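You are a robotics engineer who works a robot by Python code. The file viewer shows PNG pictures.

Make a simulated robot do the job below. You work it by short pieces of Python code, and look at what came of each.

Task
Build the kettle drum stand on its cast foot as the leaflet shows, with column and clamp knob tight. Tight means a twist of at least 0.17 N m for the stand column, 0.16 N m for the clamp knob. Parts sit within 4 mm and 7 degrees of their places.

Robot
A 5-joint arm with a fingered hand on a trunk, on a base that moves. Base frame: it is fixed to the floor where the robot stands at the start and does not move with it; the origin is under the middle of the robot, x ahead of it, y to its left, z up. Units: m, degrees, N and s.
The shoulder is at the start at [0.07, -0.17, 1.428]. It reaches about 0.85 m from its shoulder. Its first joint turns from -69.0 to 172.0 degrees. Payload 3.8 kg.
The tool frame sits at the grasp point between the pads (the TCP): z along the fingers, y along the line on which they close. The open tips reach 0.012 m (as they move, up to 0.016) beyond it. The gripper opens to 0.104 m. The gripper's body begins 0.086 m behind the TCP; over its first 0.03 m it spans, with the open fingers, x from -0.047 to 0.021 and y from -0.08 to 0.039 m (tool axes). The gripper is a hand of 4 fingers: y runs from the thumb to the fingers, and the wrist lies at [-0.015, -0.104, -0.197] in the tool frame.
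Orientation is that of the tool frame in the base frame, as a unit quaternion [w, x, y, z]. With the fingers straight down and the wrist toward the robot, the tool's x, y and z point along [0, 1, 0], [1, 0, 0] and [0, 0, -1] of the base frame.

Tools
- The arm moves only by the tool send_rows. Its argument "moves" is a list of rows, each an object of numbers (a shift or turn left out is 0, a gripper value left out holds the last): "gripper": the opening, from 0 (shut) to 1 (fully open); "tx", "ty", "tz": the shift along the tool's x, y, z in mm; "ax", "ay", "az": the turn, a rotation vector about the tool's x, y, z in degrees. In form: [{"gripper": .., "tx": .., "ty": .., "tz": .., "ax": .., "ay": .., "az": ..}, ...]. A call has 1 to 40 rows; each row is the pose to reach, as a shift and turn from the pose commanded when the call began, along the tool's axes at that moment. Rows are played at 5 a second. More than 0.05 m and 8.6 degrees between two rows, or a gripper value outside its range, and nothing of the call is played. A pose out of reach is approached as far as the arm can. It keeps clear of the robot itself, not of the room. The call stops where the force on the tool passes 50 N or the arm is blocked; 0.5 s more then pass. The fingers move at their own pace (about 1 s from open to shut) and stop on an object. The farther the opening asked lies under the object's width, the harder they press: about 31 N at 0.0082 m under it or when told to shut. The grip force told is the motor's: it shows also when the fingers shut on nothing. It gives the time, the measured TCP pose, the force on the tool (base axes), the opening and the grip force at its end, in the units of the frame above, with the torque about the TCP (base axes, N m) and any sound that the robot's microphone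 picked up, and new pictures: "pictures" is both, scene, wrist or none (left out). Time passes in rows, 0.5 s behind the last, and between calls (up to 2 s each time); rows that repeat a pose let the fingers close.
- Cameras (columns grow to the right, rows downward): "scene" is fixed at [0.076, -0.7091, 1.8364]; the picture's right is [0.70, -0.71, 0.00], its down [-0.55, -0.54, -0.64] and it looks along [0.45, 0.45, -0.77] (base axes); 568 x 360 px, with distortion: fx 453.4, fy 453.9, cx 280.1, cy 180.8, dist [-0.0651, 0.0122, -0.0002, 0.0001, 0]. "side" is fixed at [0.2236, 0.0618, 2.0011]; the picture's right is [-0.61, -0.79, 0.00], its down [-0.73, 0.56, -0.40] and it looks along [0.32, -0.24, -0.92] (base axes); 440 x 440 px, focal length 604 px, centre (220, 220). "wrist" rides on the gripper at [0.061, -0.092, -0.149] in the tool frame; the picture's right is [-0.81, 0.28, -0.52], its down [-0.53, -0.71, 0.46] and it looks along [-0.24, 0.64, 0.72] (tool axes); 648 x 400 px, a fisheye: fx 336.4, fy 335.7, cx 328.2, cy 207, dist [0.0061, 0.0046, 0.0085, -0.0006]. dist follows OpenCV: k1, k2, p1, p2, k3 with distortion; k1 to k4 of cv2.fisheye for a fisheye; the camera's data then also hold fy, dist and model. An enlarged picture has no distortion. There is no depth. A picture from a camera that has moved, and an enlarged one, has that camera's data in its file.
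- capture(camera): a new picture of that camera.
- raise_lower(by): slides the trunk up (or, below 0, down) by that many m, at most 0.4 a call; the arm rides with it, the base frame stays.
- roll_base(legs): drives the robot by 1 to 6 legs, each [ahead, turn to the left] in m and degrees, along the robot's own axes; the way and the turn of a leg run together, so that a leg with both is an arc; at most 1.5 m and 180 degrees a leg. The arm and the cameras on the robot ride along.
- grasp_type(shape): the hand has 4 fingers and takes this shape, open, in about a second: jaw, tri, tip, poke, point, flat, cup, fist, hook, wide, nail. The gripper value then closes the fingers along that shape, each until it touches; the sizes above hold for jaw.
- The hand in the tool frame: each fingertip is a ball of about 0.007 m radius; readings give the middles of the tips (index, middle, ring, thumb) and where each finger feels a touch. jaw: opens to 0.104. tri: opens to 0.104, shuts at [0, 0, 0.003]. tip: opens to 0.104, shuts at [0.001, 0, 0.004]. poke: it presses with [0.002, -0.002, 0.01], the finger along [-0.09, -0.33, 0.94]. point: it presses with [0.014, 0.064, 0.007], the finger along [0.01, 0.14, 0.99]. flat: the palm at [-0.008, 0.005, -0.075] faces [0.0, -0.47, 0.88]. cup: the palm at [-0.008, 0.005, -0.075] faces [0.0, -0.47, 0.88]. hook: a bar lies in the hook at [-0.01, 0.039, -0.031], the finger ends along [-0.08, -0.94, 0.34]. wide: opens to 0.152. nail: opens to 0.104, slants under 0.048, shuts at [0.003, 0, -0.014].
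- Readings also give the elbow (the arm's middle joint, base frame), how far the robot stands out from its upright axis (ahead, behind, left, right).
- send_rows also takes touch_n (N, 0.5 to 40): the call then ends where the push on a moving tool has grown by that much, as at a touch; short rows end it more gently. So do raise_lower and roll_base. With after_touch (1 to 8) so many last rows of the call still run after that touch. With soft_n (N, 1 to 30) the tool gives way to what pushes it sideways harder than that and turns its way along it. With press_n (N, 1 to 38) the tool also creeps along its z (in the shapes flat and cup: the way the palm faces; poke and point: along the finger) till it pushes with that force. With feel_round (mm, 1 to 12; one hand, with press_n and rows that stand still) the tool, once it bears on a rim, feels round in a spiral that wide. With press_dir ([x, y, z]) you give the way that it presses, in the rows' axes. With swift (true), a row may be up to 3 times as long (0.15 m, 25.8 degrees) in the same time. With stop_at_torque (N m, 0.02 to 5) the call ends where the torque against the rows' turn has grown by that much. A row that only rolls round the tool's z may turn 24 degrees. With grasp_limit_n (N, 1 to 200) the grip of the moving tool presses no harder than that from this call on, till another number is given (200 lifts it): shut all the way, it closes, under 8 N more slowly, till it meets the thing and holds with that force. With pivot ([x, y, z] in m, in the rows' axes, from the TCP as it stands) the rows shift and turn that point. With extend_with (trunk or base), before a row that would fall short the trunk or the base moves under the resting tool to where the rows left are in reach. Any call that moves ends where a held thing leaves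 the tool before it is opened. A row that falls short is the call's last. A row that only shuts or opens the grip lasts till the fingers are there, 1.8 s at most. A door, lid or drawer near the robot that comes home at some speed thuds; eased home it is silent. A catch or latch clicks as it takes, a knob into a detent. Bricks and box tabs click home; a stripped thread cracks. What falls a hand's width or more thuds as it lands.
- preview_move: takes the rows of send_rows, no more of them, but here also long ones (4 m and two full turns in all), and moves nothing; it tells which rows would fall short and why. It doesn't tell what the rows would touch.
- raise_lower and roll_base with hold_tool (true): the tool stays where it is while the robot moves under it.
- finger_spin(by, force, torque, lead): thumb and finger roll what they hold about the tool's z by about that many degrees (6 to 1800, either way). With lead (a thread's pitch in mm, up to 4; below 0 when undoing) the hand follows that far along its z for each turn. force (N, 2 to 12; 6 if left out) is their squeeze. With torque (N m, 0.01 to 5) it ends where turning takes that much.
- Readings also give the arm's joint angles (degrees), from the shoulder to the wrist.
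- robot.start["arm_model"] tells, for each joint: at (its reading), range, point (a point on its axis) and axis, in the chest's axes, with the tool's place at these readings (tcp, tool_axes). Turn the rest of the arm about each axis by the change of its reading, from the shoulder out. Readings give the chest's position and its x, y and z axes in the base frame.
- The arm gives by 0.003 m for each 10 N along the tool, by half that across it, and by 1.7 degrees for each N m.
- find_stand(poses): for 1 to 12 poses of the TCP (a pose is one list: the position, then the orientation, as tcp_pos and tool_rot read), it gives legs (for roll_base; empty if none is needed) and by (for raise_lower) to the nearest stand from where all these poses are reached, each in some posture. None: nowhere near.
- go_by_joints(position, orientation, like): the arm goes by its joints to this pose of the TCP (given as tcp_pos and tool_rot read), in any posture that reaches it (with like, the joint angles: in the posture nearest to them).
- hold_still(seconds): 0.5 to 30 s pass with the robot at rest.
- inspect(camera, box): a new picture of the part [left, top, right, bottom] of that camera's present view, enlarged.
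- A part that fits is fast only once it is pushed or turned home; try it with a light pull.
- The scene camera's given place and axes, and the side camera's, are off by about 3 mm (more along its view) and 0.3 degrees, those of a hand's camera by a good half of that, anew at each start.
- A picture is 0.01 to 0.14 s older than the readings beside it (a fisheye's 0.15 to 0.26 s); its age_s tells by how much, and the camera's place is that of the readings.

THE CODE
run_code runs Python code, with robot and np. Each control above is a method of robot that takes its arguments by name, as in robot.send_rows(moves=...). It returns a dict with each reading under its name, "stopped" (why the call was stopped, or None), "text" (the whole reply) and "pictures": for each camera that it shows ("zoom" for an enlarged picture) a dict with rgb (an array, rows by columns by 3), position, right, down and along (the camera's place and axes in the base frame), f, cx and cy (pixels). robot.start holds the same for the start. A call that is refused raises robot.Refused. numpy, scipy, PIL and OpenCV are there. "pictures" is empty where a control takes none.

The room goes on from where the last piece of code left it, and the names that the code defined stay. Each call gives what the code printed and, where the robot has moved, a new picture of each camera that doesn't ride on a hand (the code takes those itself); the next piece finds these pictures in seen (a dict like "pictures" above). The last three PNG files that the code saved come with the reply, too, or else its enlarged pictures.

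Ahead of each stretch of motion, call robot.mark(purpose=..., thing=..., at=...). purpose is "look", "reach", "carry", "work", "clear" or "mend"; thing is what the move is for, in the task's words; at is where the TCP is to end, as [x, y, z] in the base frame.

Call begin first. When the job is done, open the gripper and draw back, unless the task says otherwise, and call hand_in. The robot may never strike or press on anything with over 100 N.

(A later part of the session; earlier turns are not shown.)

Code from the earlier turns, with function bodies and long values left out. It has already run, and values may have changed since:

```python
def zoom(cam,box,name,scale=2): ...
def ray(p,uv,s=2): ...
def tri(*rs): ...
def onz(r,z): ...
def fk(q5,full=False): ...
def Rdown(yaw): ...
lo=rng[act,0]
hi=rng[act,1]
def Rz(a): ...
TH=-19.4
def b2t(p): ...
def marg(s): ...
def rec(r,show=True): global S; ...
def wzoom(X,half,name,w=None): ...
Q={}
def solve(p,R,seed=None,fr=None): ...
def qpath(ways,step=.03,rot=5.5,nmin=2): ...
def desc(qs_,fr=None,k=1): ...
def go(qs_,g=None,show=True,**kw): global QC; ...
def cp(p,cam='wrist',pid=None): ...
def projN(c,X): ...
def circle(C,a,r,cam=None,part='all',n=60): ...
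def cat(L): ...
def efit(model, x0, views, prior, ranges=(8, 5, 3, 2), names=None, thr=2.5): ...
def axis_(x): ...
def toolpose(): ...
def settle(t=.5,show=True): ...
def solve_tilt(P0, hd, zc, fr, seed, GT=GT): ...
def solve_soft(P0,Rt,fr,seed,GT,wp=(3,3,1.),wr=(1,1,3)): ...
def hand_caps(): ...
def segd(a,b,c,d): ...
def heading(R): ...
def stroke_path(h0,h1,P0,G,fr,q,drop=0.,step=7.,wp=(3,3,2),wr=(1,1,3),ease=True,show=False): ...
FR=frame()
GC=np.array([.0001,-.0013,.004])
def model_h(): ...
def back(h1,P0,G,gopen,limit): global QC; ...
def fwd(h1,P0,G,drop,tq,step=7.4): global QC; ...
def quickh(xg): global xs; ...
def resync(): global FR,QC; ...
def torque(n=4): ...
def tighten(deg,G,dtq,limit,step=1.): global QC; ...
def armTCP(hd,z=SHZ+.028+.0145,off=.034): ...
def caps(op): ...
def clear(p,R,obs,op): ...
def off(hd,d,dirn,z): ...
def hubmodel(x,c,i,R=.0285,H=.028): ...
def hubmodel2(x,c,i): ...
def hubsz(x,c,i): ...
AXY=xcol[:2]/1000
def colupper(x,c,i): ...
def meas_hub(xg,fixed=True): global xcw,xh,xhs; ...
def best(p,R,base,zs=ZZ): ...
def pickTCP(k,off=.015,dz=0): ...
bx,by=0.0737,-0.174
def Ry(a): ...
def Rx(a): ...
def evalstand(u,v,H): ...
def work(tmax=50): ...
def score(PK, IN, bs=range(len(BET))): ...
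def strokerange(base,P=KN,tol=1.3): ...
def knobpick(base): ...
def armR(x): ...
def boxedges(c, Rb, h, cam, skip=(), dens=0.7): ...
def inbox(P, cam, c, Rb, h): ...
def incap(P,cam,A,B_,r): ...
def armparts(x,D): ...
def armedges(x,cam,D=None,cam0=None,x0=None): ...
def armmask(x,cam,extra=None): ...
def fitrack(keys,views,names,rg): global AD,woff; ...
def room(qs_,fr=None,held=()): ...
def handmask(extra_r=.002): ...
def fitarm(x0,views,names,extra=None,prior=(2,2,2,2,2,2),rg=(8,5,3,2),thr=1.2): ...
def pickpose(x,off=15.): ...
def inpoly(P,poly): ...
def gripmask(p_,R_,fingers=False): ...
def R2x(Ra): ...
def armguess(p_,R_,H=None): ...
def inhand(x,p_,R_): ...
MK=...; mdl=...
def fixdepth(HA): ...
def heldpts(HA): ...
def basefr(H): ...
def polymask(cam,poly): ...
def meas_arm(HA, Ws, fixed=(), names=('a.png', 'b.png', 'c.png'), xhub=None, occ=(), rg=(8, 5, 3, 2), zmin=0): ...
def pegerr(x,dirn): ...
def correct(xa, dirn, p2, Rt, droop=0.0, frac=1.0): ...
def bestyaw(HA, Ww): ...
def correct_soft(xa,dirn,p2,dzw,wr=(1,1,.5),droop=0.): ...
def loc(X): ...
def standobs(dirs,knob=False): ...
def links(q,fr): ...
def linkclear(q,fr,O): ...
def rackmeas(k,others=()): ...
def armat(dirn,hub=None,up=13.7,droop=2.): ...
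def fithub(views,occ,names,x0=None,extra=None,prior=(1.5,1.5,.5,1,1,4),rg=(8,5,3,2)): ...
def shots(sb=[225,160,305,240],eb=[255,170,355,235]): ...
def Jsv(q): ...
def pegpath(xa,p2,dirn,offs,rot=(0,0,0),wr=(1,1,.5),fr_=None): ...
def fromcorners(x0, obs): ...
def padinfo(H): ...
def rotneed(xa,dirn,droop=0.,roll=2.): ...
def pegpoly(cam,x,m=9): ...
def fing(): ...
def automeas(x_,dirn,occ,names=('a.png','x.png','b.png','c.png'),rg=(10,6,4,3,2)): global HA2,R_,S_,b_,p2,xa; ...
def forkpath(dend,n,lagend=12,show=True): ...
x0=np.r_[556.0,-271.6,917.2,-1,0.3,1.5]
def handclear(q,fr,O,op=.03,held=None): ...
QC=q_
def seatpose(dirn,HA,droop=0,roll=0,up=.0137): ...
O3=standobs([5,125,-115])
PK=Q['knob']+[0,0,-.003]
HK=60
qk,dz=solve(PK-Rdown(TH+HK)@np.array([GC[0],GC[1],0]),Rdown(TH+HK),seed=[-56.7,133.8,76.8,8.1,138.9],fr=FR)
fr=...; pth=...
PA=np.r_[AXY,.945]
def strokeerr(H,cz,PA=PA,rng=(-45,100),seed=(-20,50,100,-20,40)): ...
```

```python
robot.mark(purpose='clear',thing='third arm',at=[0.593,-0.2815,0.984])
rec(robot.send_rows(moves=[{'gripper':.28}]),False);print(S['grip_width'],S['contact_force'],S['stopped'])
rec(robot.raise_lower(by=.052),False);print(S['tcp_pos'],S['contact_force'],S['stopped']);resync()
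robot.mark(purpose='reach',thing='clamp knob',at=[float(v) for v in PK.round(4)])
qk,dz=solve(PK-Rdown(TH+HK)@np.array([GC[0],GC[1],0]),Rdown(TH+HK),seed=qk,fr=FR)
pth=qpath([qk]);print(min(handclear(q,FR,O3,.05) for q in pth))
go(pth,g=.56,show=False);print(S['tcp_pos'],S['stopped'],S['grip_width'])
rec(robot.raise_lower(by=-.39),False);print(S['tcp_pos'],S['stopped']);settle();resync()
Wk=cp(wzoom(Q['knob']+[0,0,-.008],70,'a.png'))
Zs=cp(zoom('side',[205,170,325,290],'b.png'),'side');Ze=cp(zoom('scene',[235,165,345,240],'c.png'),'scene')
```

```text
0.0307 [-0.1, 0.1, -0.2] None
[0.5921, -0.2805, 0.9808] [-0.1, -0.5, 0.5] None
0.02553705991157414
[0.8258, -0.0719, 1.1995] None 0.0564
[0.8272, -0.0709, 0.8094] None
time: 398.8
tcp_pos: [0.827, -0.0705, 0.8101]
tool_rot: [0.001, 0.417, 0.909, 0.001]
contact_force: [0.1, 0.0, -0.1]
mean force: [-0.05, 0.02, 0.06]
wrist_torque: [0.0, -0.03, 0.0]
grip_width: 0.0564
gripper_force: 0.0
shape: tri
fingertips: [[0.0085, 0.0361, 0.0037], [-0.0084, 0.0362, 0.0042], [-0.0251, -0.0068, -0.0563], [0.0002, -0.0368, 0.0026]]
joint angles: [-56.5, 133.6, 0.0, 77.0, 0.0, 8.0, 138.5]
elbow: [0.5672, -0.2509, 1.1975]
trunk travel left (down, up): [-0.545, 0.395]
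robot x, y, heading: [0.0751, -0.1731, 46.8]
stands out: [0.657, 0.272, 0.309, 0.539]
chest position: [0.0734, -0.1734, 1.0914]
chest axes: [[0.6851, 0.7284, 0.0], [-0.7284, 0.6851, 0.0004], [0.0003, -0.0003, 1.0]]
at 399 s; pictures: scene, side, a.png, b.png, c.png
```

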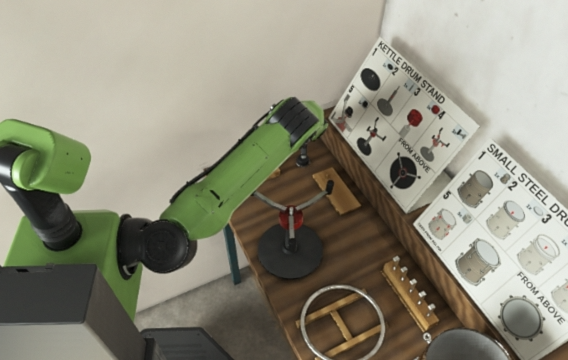

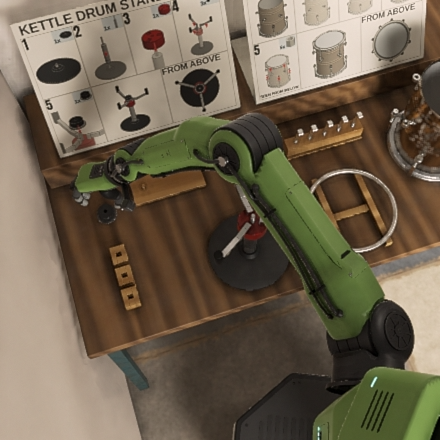

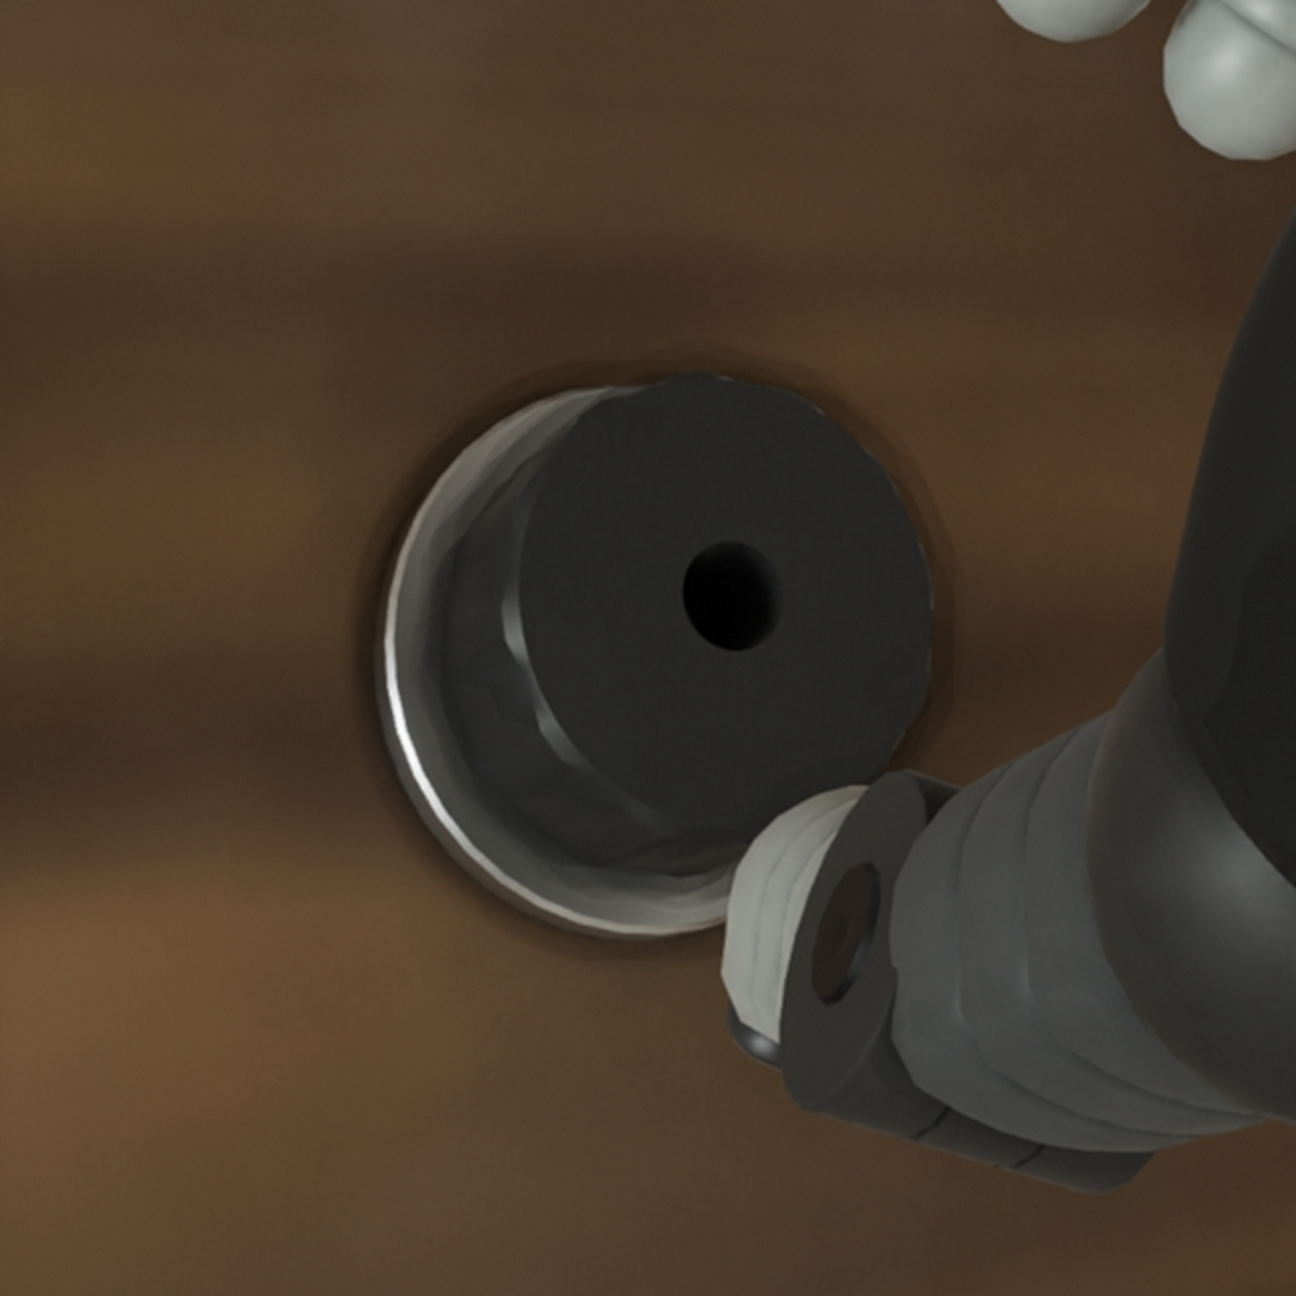

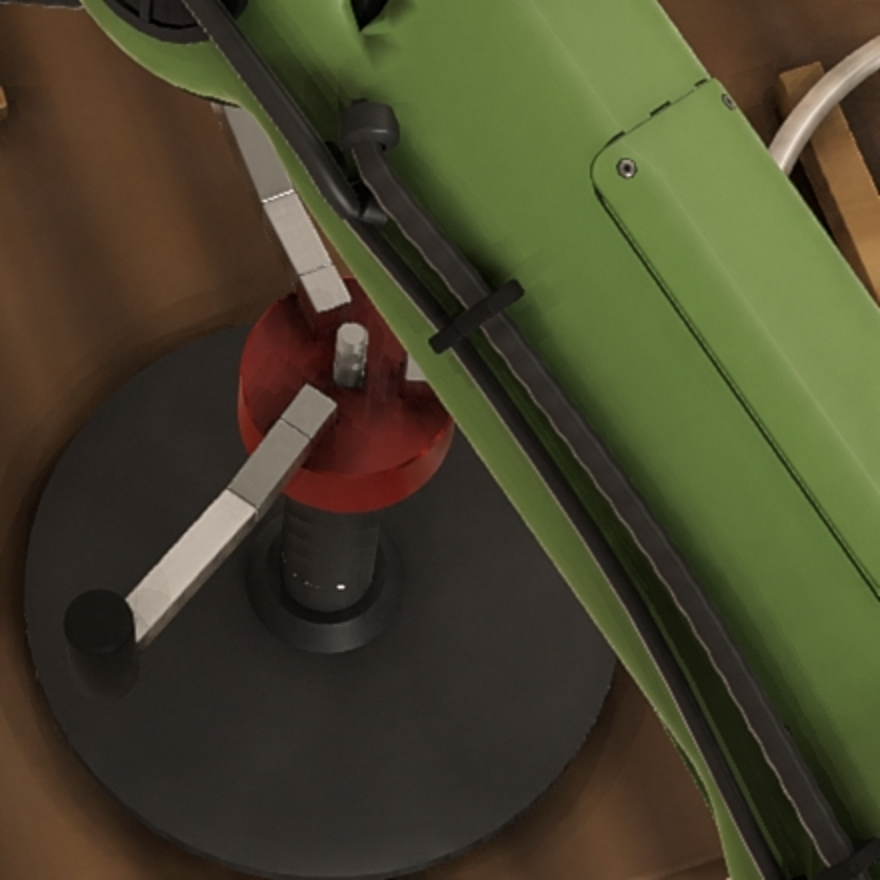

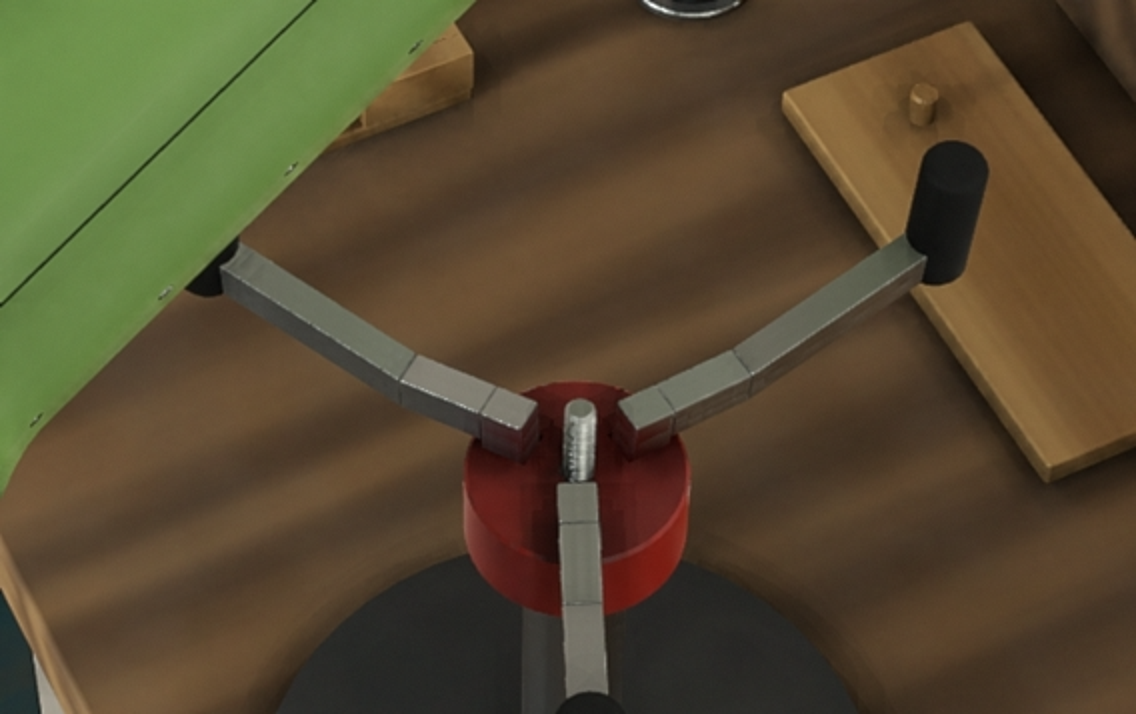

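```python
Ks=cp(zoom('side',[87,193,127,233],'b.png'),'side');Ke=cp(zoom('scene',[282,142,324,176],'c.png'),'scene')
```

```text
at 399 s; pictures: b.png, c.png
```

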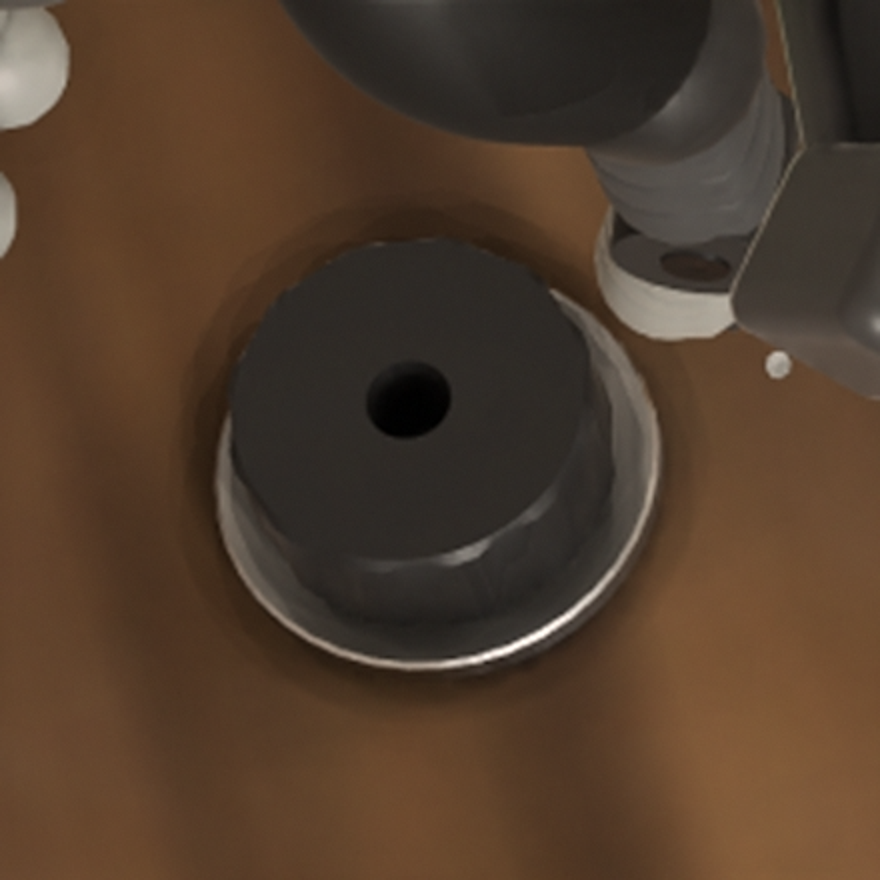

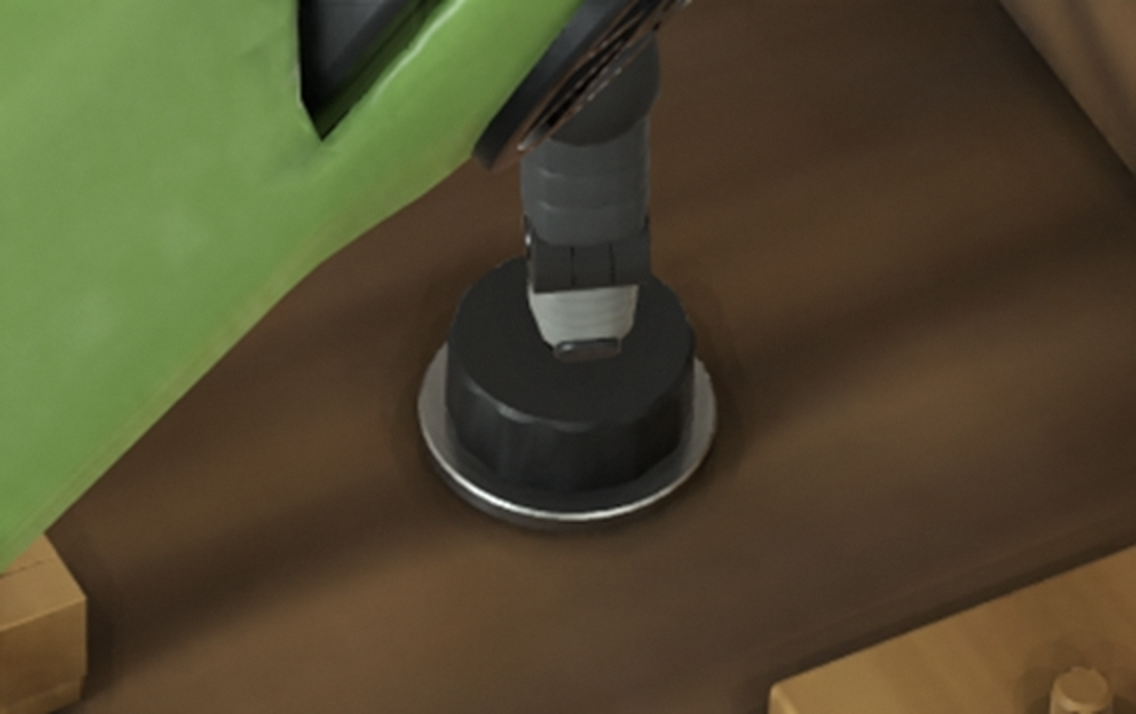

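```python
print(tri(ray(Wk,732/2,596/2),ray(Ks,408.5/2,399.5/2)))
# x: top centre(3), tilt(2), hole r, grip r, washer r, washer top below top, 
def knobm(x,c,i,K=None):
    C=x[:3]/1000;a=axis_(x[3:5]);a/=np.linalg.norm(a);rh,rg,rw,hw=(x[5:9] if K is None else K)/1000
    return cat([circle(C,a,rh,c,'all',24),circle(C-a*.0007,a,rg,c,'far',50),circle(C-a*hw,a,rw,c,'near',70)])
x0=np.r_[Q['knob']*1000,0,0,4.2,18.2,22.7,18]
polys=[[(720,780),(900,760),(1296,700),(1296,1296),(720,1296)],[(0,0),(1,0),(1,1)],[(520,0),(660,0),(660,370),(520,370)]]
V=[Wk,Ks,Ke];MK=[~polymask(v,p)(knobm(x0,v,0)[0]) for v,p in zip(V,polys)]
def mdl(x,c,i):
    X,T=knobm(x,c,i);return X[MK[i]],T[MK[i]]
xk=efit(mdl,x0,V,np.array([2,2,2,.1,.1,.5,1,1,2]),ranges=(10,6,4,3),names=['a.png','b.png','c.png'],thr=1.5)
print(toolpose())
```

```text
Traceback (most recent call last):
  File "code166", line 1, in <module>
    print(tri(ray(Wk,732/2,596/2),ray(Ks,408.5/2,399.5/2)))
              ~~~^^^^^^^^^^^^^^^^
  File "code6", line 3, in ray
    u,v=uv[0]/s,uv[1]/s
        ~~^^^
TypeError: 'float' object is not subscriptable
at 399 s; pictures: none, as the robot has not moved
```

```python
def ray2(c,u,v):
    d=np.array(c['along'])+np.array(c['right'])*(u/2-c['cx'])/c['f']+np.array(c['down'])*(v/2-c['cy'])/c['f'];return np.array(c['position']),d/np.linalg.norm(d)
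print(tri(ray2(Wk,732,596),ray2(Ks,408.5,399.5)))
def knobm(x,c,i,K=None):
    C=x[:3]/1000;a=axis_(x[3:5]);a/=np.linalg.norm(a);rh,rg,rw,hw=(x[5:9] if K is None else K)/1000
    return cat([circle(C,a,rh,c,'all',24),circle(C-a*.0007,a,rg,c,'far',50),circle(C-a*hw,a,rw,c,'near',70)])
x0=np.r_[Q['knob']*1000,0,0,4.2,18.2,22.7,18]
polys=[[(720,780),(900,760),(1296,700),(1296,1296),(720,1296)],[(0,0),(1,0),(1,1)],[(520,0),(660,0),(660,370),(520,370)]]
V=[Wk,Ks,Ke];MK=[polymask(v,p)(knobm(x0,v,0)[0]) for v,p in zip(V,polys)];MK=[~m for m in MK]
def mdl(x,c,i):
    X,T=knobm(x,c,i);return X[MK[i]],T[MK[i]]
xk=efit(mdl,x0,V,np.array([2,2,2,.1,.1,.5,1,1,2]),ranges=(10,6,4,3),names=['a.png','b.png','c.png'],thr=1.5)
print(toolpose())
```

```text
(array([ 0.8301, -0.0729,  0.7525]), [0.85, 0.85])
fit [825.59 -71.85 759.68   0.05   0.02   4.32  18.58  23.06  16.38] sd [0.04 0.02 0.09 0.1  0.09 0.02 0.04 0.04 0.12] inliers 117 of 155
(array([ 0.828 , -0.0726,  0.8096]), array([[-0.6527,  0.7576,  0.0025],
       [ 0.7576,  0.6527,  0.0007],
       [-0.0012,  0.0024, -1.    ]]))
at 399 s; pictures: a.png, b.png, c.png
```

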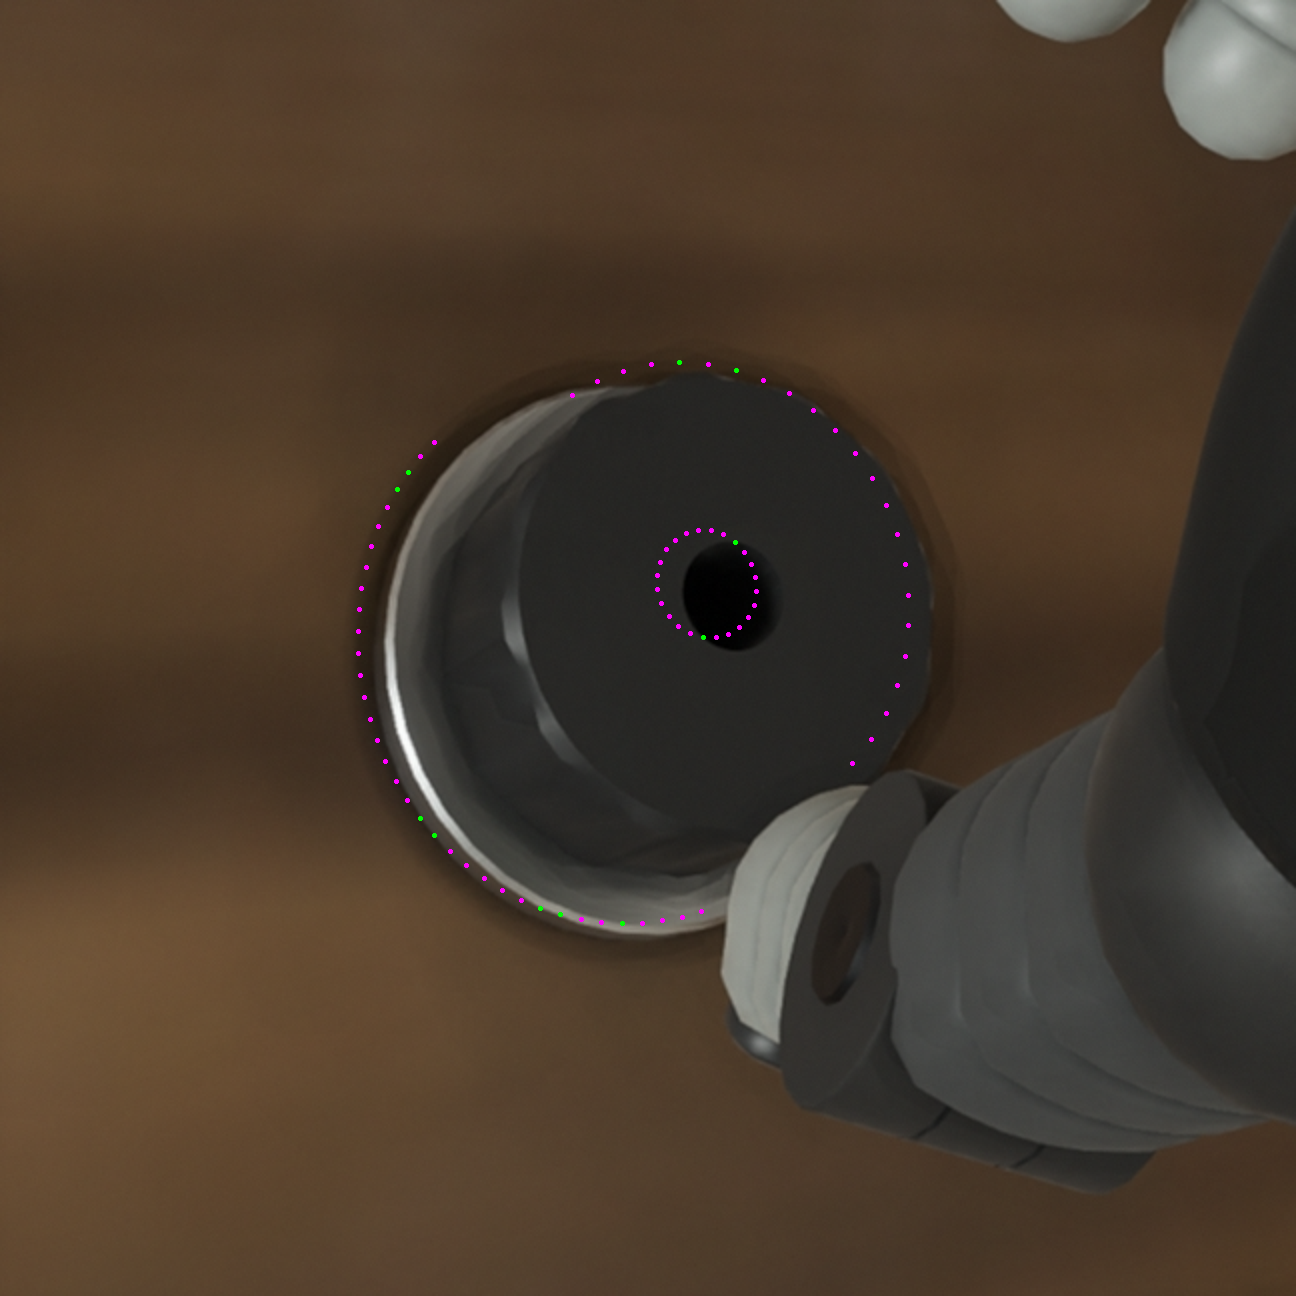

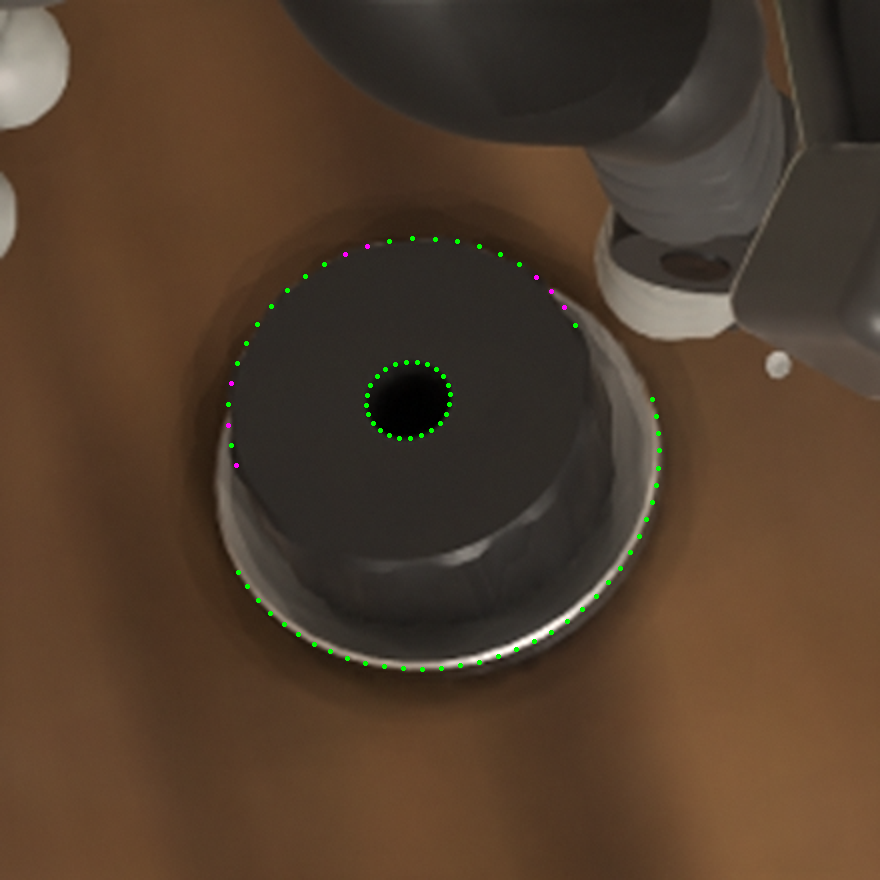

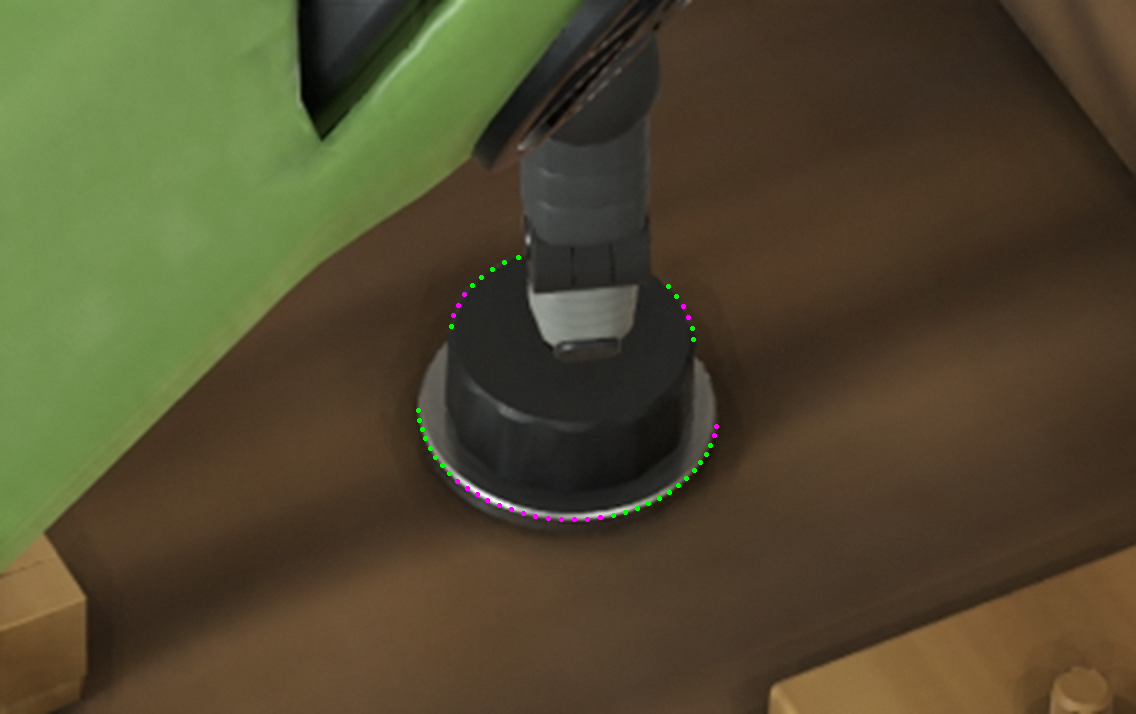

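```python
KD=xk[5:9].copy()
c0=onz(ray2(Wk,732,596),.7597)*1000;print(c0)
x0=np.r_[c0,0,0];MKw=~polymask(Wk,polys[0])(knobm(x0,Wk,0,KD)[0])
def mdl(x,c,i):
    X,T=knobm(x,c,i,KD);return X[MKw],T[MKw]
xkw=efit(mdl,x0,[Wk],np.array([2,2,1,.1,.1]),ranges=(5,4,3),names=['a.png'],thr=1.5)
p_,R_=toolpose();print('rel (world)',xkw[:3]-p_*1000,'tool',R_.T@(xkw[:3]-p_*1000),'by fixed cams',xk[:3]-np.array(S['tcp_pos'])*1000)
```

```text
[827.1523 -73.5329 759.7   ]
fit [827.47 -73.53 759.2    0.04   0.03] sd [0.07 0.02 0.15 0.09 0.08] inliers 70 of 78
rel (world) [ -0.4973  -0.9435 -50.3831] tool [-0.332  -1.1113 50.3811] by fixed cams [ -1.411  -1.354 -50.418]
at 399 s; pictures: a.png
```

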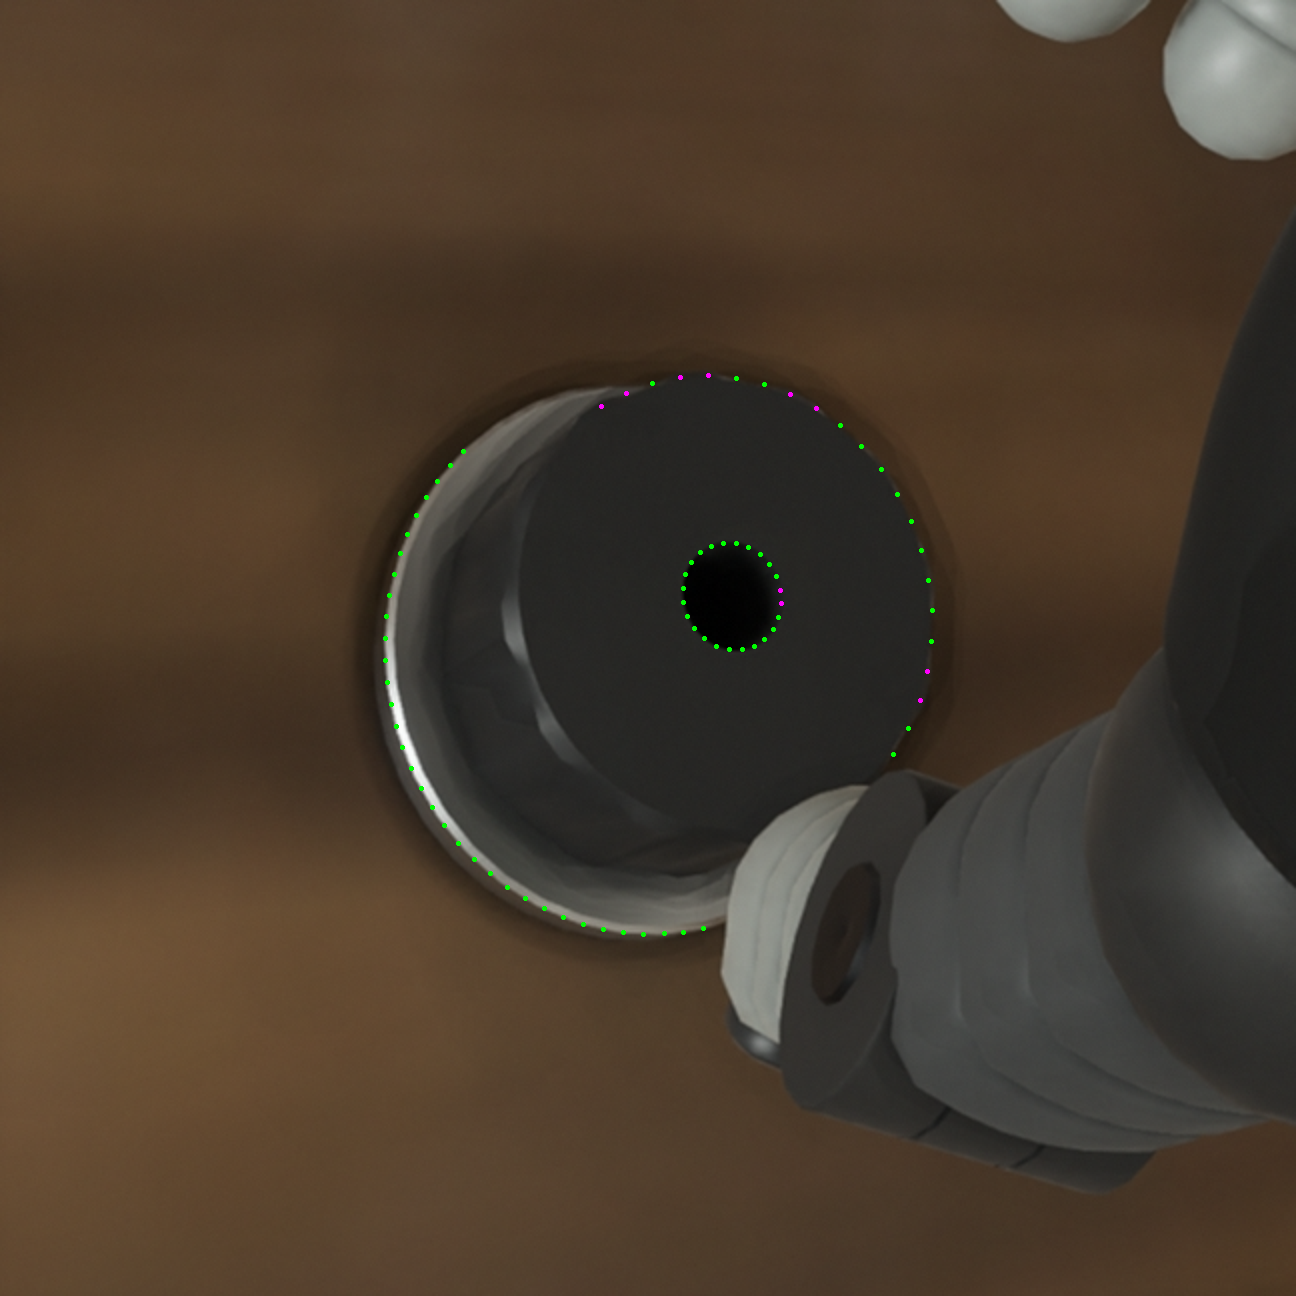

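```python
rec(robot.raise_lower(by=-.0532),False);print(S['tcp_pos'],S['stopped'],S['contact_force'])
rec(robot.send_rows(moves=[{'gripper':0.}],grasp_limit_n=14));settle(show=False);resync()
p_,R_=toolpose()
Wk=cp(wzoom(p_+R_@[0,0,.004],80,'a.png'));Ks=cp(zoom('side',[82,188,132,238],'b.png'),'side');Ke=cp(zoom('scene',[282,142,324,176],'c.png'),'scene')
```

```text
[0.8272, -0.0719, 0.7583] None [-0.2, 0.2, 0.5]
time: 401.6
tcp_pos: [0.8277, -0.0717, 0.7567]
tool_rot: [0.001, 0.418, 0.909, 0.0]
contact_force: [-0.4, -0.4, -0.5]
mean force: [0.01, 0.16, 0.06]
wrist_torque: [-0.02, 0.02, 0.01]
grip_width: 0.0319
gripper_force: 13.7
shape: tri
fingertips: [[0.009, 0.0215, 0.0036], [-0.0088, 0.0216, 0.0045], [-0.0252, -0.007, -0.0575], [0.0004, -0.0239, 0.0026]]
touch: [[0.0058, 0.0176, 0.0036], [-0.0049, 0.017, 0.0036], -, [-0.0004, -0.0189, 0.0025]]
joint angles: [-56.8, 133.8, 0.0, 77.0, 0.0, 7.8, 138.7]
elbow: [0.5676, -0.2497, 1.1439]
joints allow a turn about the tool's z of: [0.0, 0.0]
trunk travel left (down, up): [-0.492, 0.448]
robot x, y, heading: [0.0751, -0.1731, 46.8]
stands out: [0.648, 0.272, 0.309, 0.538]
chest position: [0.075, -0.1741, 1.0407]
chest axes: [[0.6851, 0.7284, -0.0001], [-0.7284, 0.6851, 0.0003], [0.0003, -0.0002, 1.0]]
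at 402 s; pictures: scene, side, a.png, b.png, c.png
```

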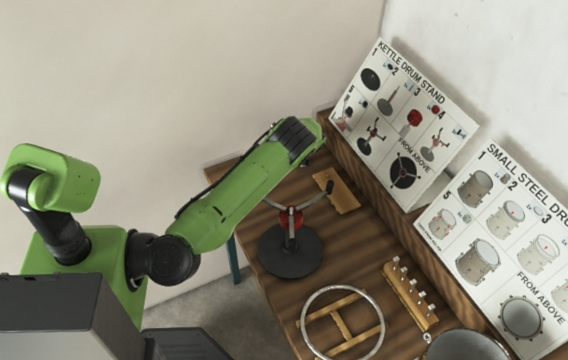

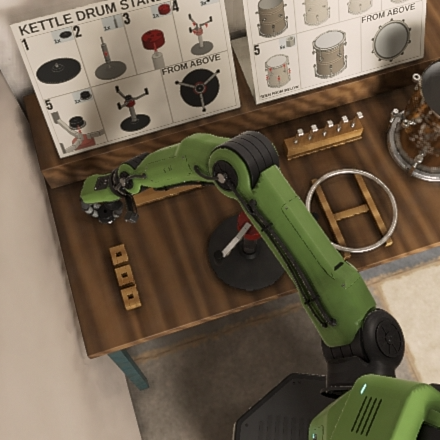

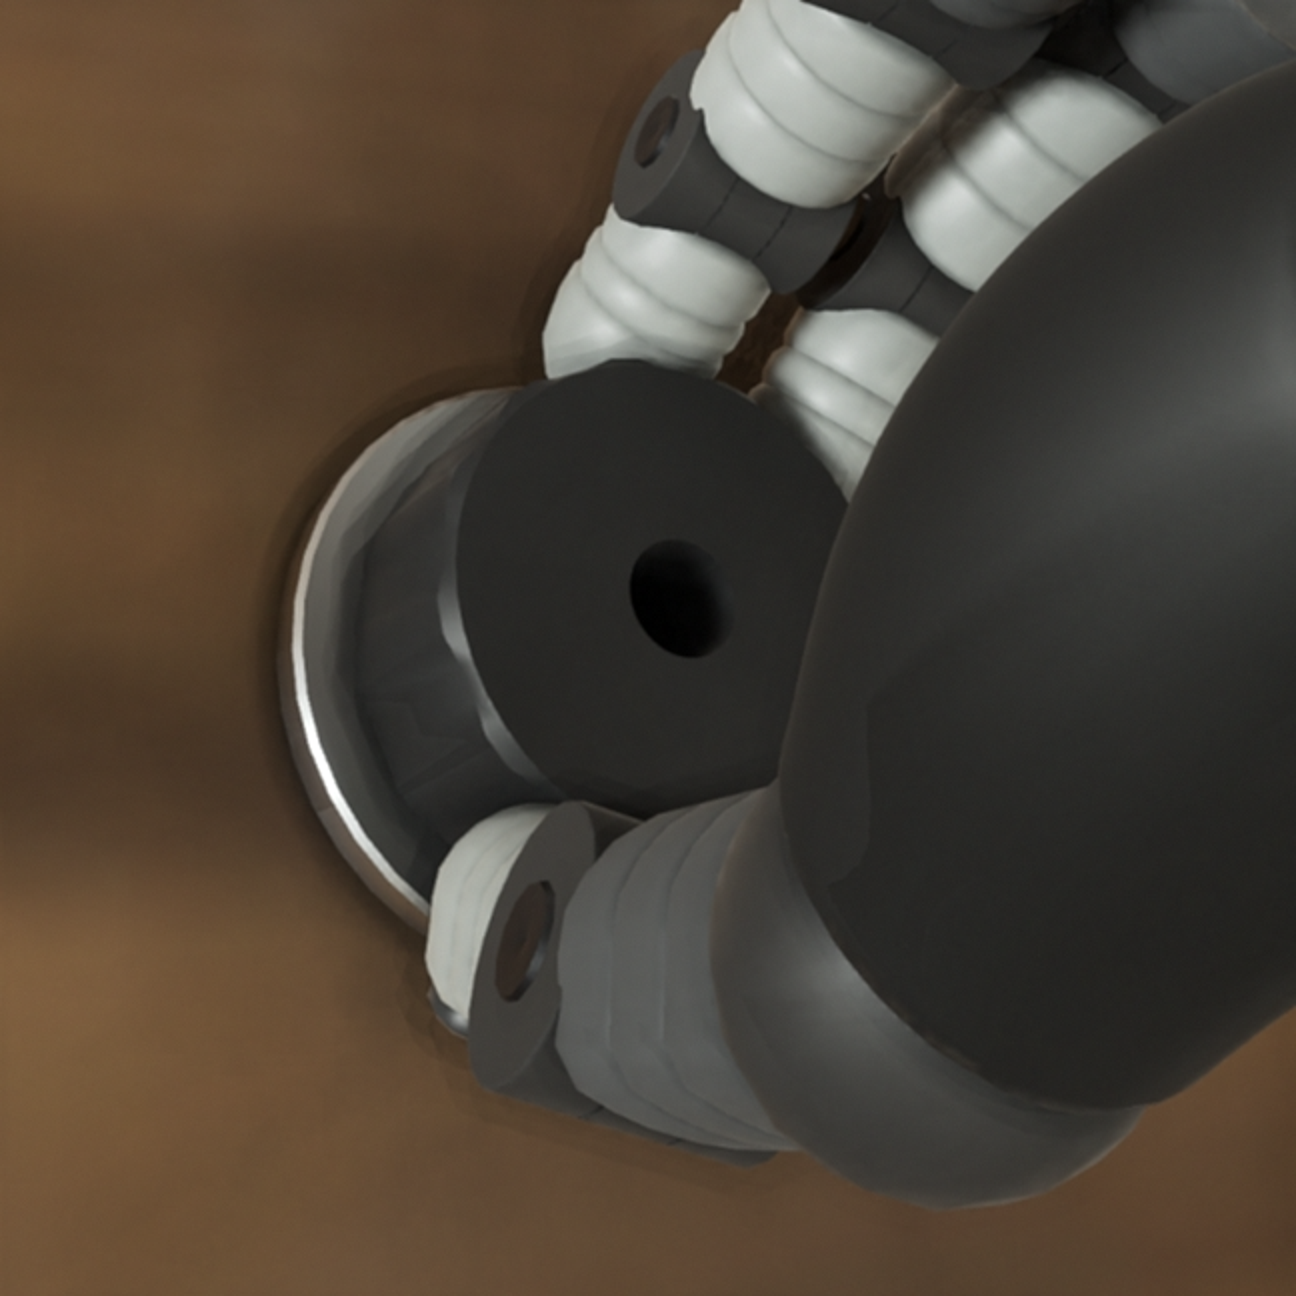

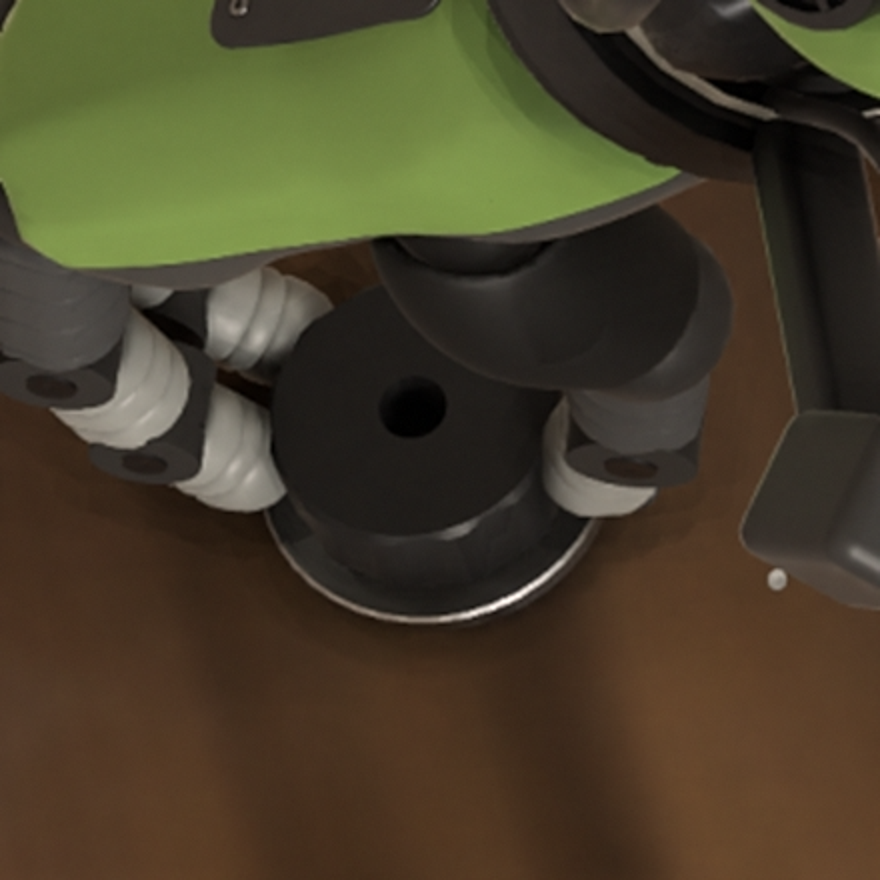

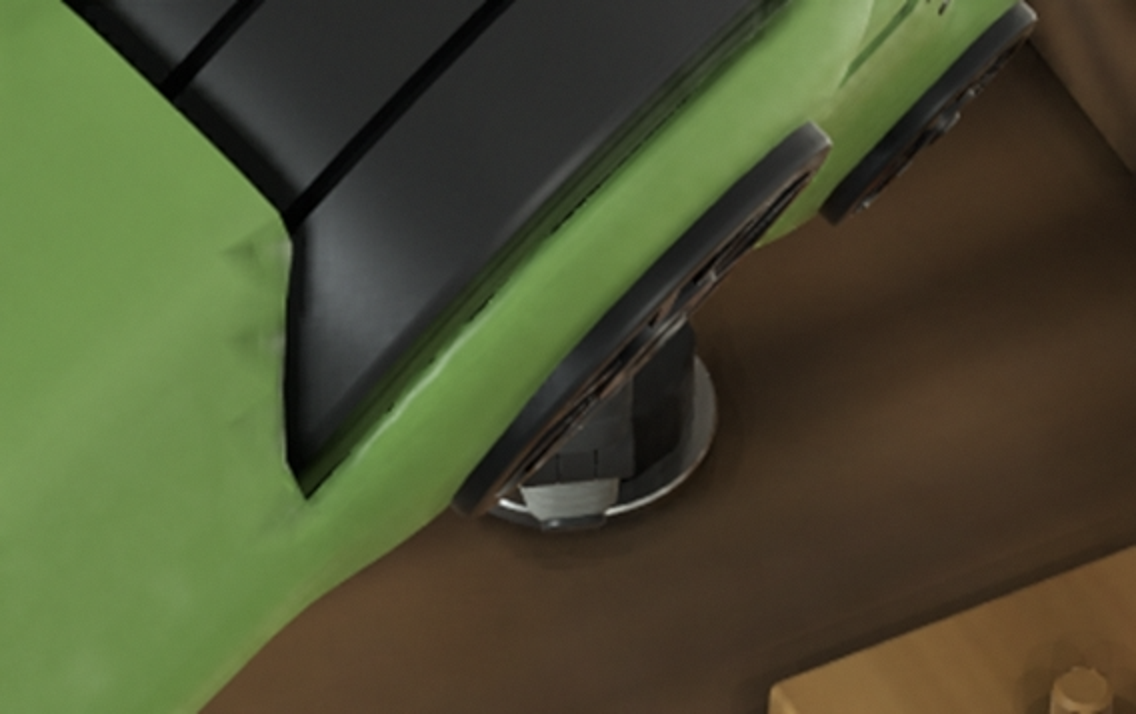

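```python
POLYK=[(425,860),(500,790),(640,805),(775,780),(800,640),(845,490),(1296,0),(1296,1296),(425,1296)]
HK_CAM=dict(Wk,position=R_.T@(Wk['position']-p_),right=R_.T@Wk['right'],down=R_.T@Wk['down'],along=R_.T@Wk['along'])
def knobmask(p_,R_): return lambda X:~inpoly(projN(HK_CAM,(X-p_)@R_),np.array(POLYK,np.float32)/2)
def fitknob(W,p_,R_,G0=(.1,-1.3,-3),prior=(1.5,1.5,1,2,2),name='a.png',rg=(8,5,3,2),a0=(0,0,-1.)):
    a=R_@np.array(a0);x0=np.r_[p_*1000+R_@np.array(G0),np.degrees(np.arctan(a[:2]/a[2]))];M=knobmask(p_,R_)(knobm(x0,W,0,KD)[0])
    def mdl(x,c,i):
        X,T=knobm(x,c,i,KD);return X[M],T[M]
    x=efit(mdl,x0,[W],np.array(prior,float),ranges=rg,names=[name],thr=1.2);a=axis_(x[3:5]);a/=np.linalg.norm(a)
    print('knob top in tool',R_.T@(x[:3]-p_*1000),'axis in tool (deg)',np.degrees((R_.T@a)[:2]));return x,R_.T@(x[:3]-p_*1000),R_.T@a
xk1,GK,AK=fitknob(Wk,p_,R_,prior=(1.5,1.5,1,.1,.1));xk2,GK2,AK2=fitknob(Wk,p_,R_,name='b.png')
robot.mark(purpose='carry',thing='clamp knob',at=[0.5563,-0.2716,0.952])
rec(robot.raise_lower(by=.22),False);print(S['tcp_pos'],S['stopped'],S['grip_width'],S['contact_force'])
rec(robot.roll_base(legs=[[0,-3.2]]),False);print(S['robot x, y, heading'],S['stopped'])
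rec(robot.raise_lower(by=.208));resync()
```

```text
fit [826.15 -71.35 760.88  -0.19   0.18] sd [0.09 0.03 0.14 0.09 0.09] inliers 48 of 54
knob top in tool [-0.241  -0.2837 -3.3809] axis in tool (deg) [ 0.0944 -0.0163]
fit [825.91 -71.36 761.22  -0.78   0.39] sd [0.1  0.03 0.15 0.21 0.21] inliers 49 of 53
knob top in tool [-0.0895 -0.4765 -3.7282] axis in tool (deg) [ 0.6335 -0.3317]
[0.8266, -0.0723, 0.9751] None 0.0289 [0.3, -0.4, -0.2]
[0.0748, -0.1757, 43.5] None
time: 409.1
tcp_pos: [0.8316, -0.114, 1.1825]
tool_rot: [0.0, 0.441, 0.897, 0.002]
contact_force: [-0.9, -0.8, -0.5]
wrist_torque: [0.0, -0.02, -0.02]
grip_width: 0.0292
gripper_force: 14.1
shape: tri
fingertips: [[0.009, 0.0215, 0.0036], [-0.0089, 0.0201, 0.0041], [-0.0252, -0.0037, -0.0663], [0.0004, -0.0239, 0.0026]]
touch: [[0.0078, 0.0174, 0.0046], [-0.0057, 0.0163, 0.0033], -, [-0.0006, -0.0196, 0.003]]
joint angles: [-56.2, 133.4, 0.0, 77.1, 0.0, 8.2, 138.4]
elbow: [0.5642, -0.2791, 1.5701]
trunk travel left (down, up): [-0.918, 0.022]
robot x, y, heading: [0.0747, -0.1758, 43.5]
stands out: [0.647, 0.272, 0.309, 0.539]
chest position: [0.0747, -0.1742, 1.4641]
chest axes: [[0.7237, 0.6901, -0.0001], [-0.6901, 0.7237, 0.0007], [0.0005, -0.0004, 1.0]]
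at 409 s; pictures: scene, side, a.png, b.png
```

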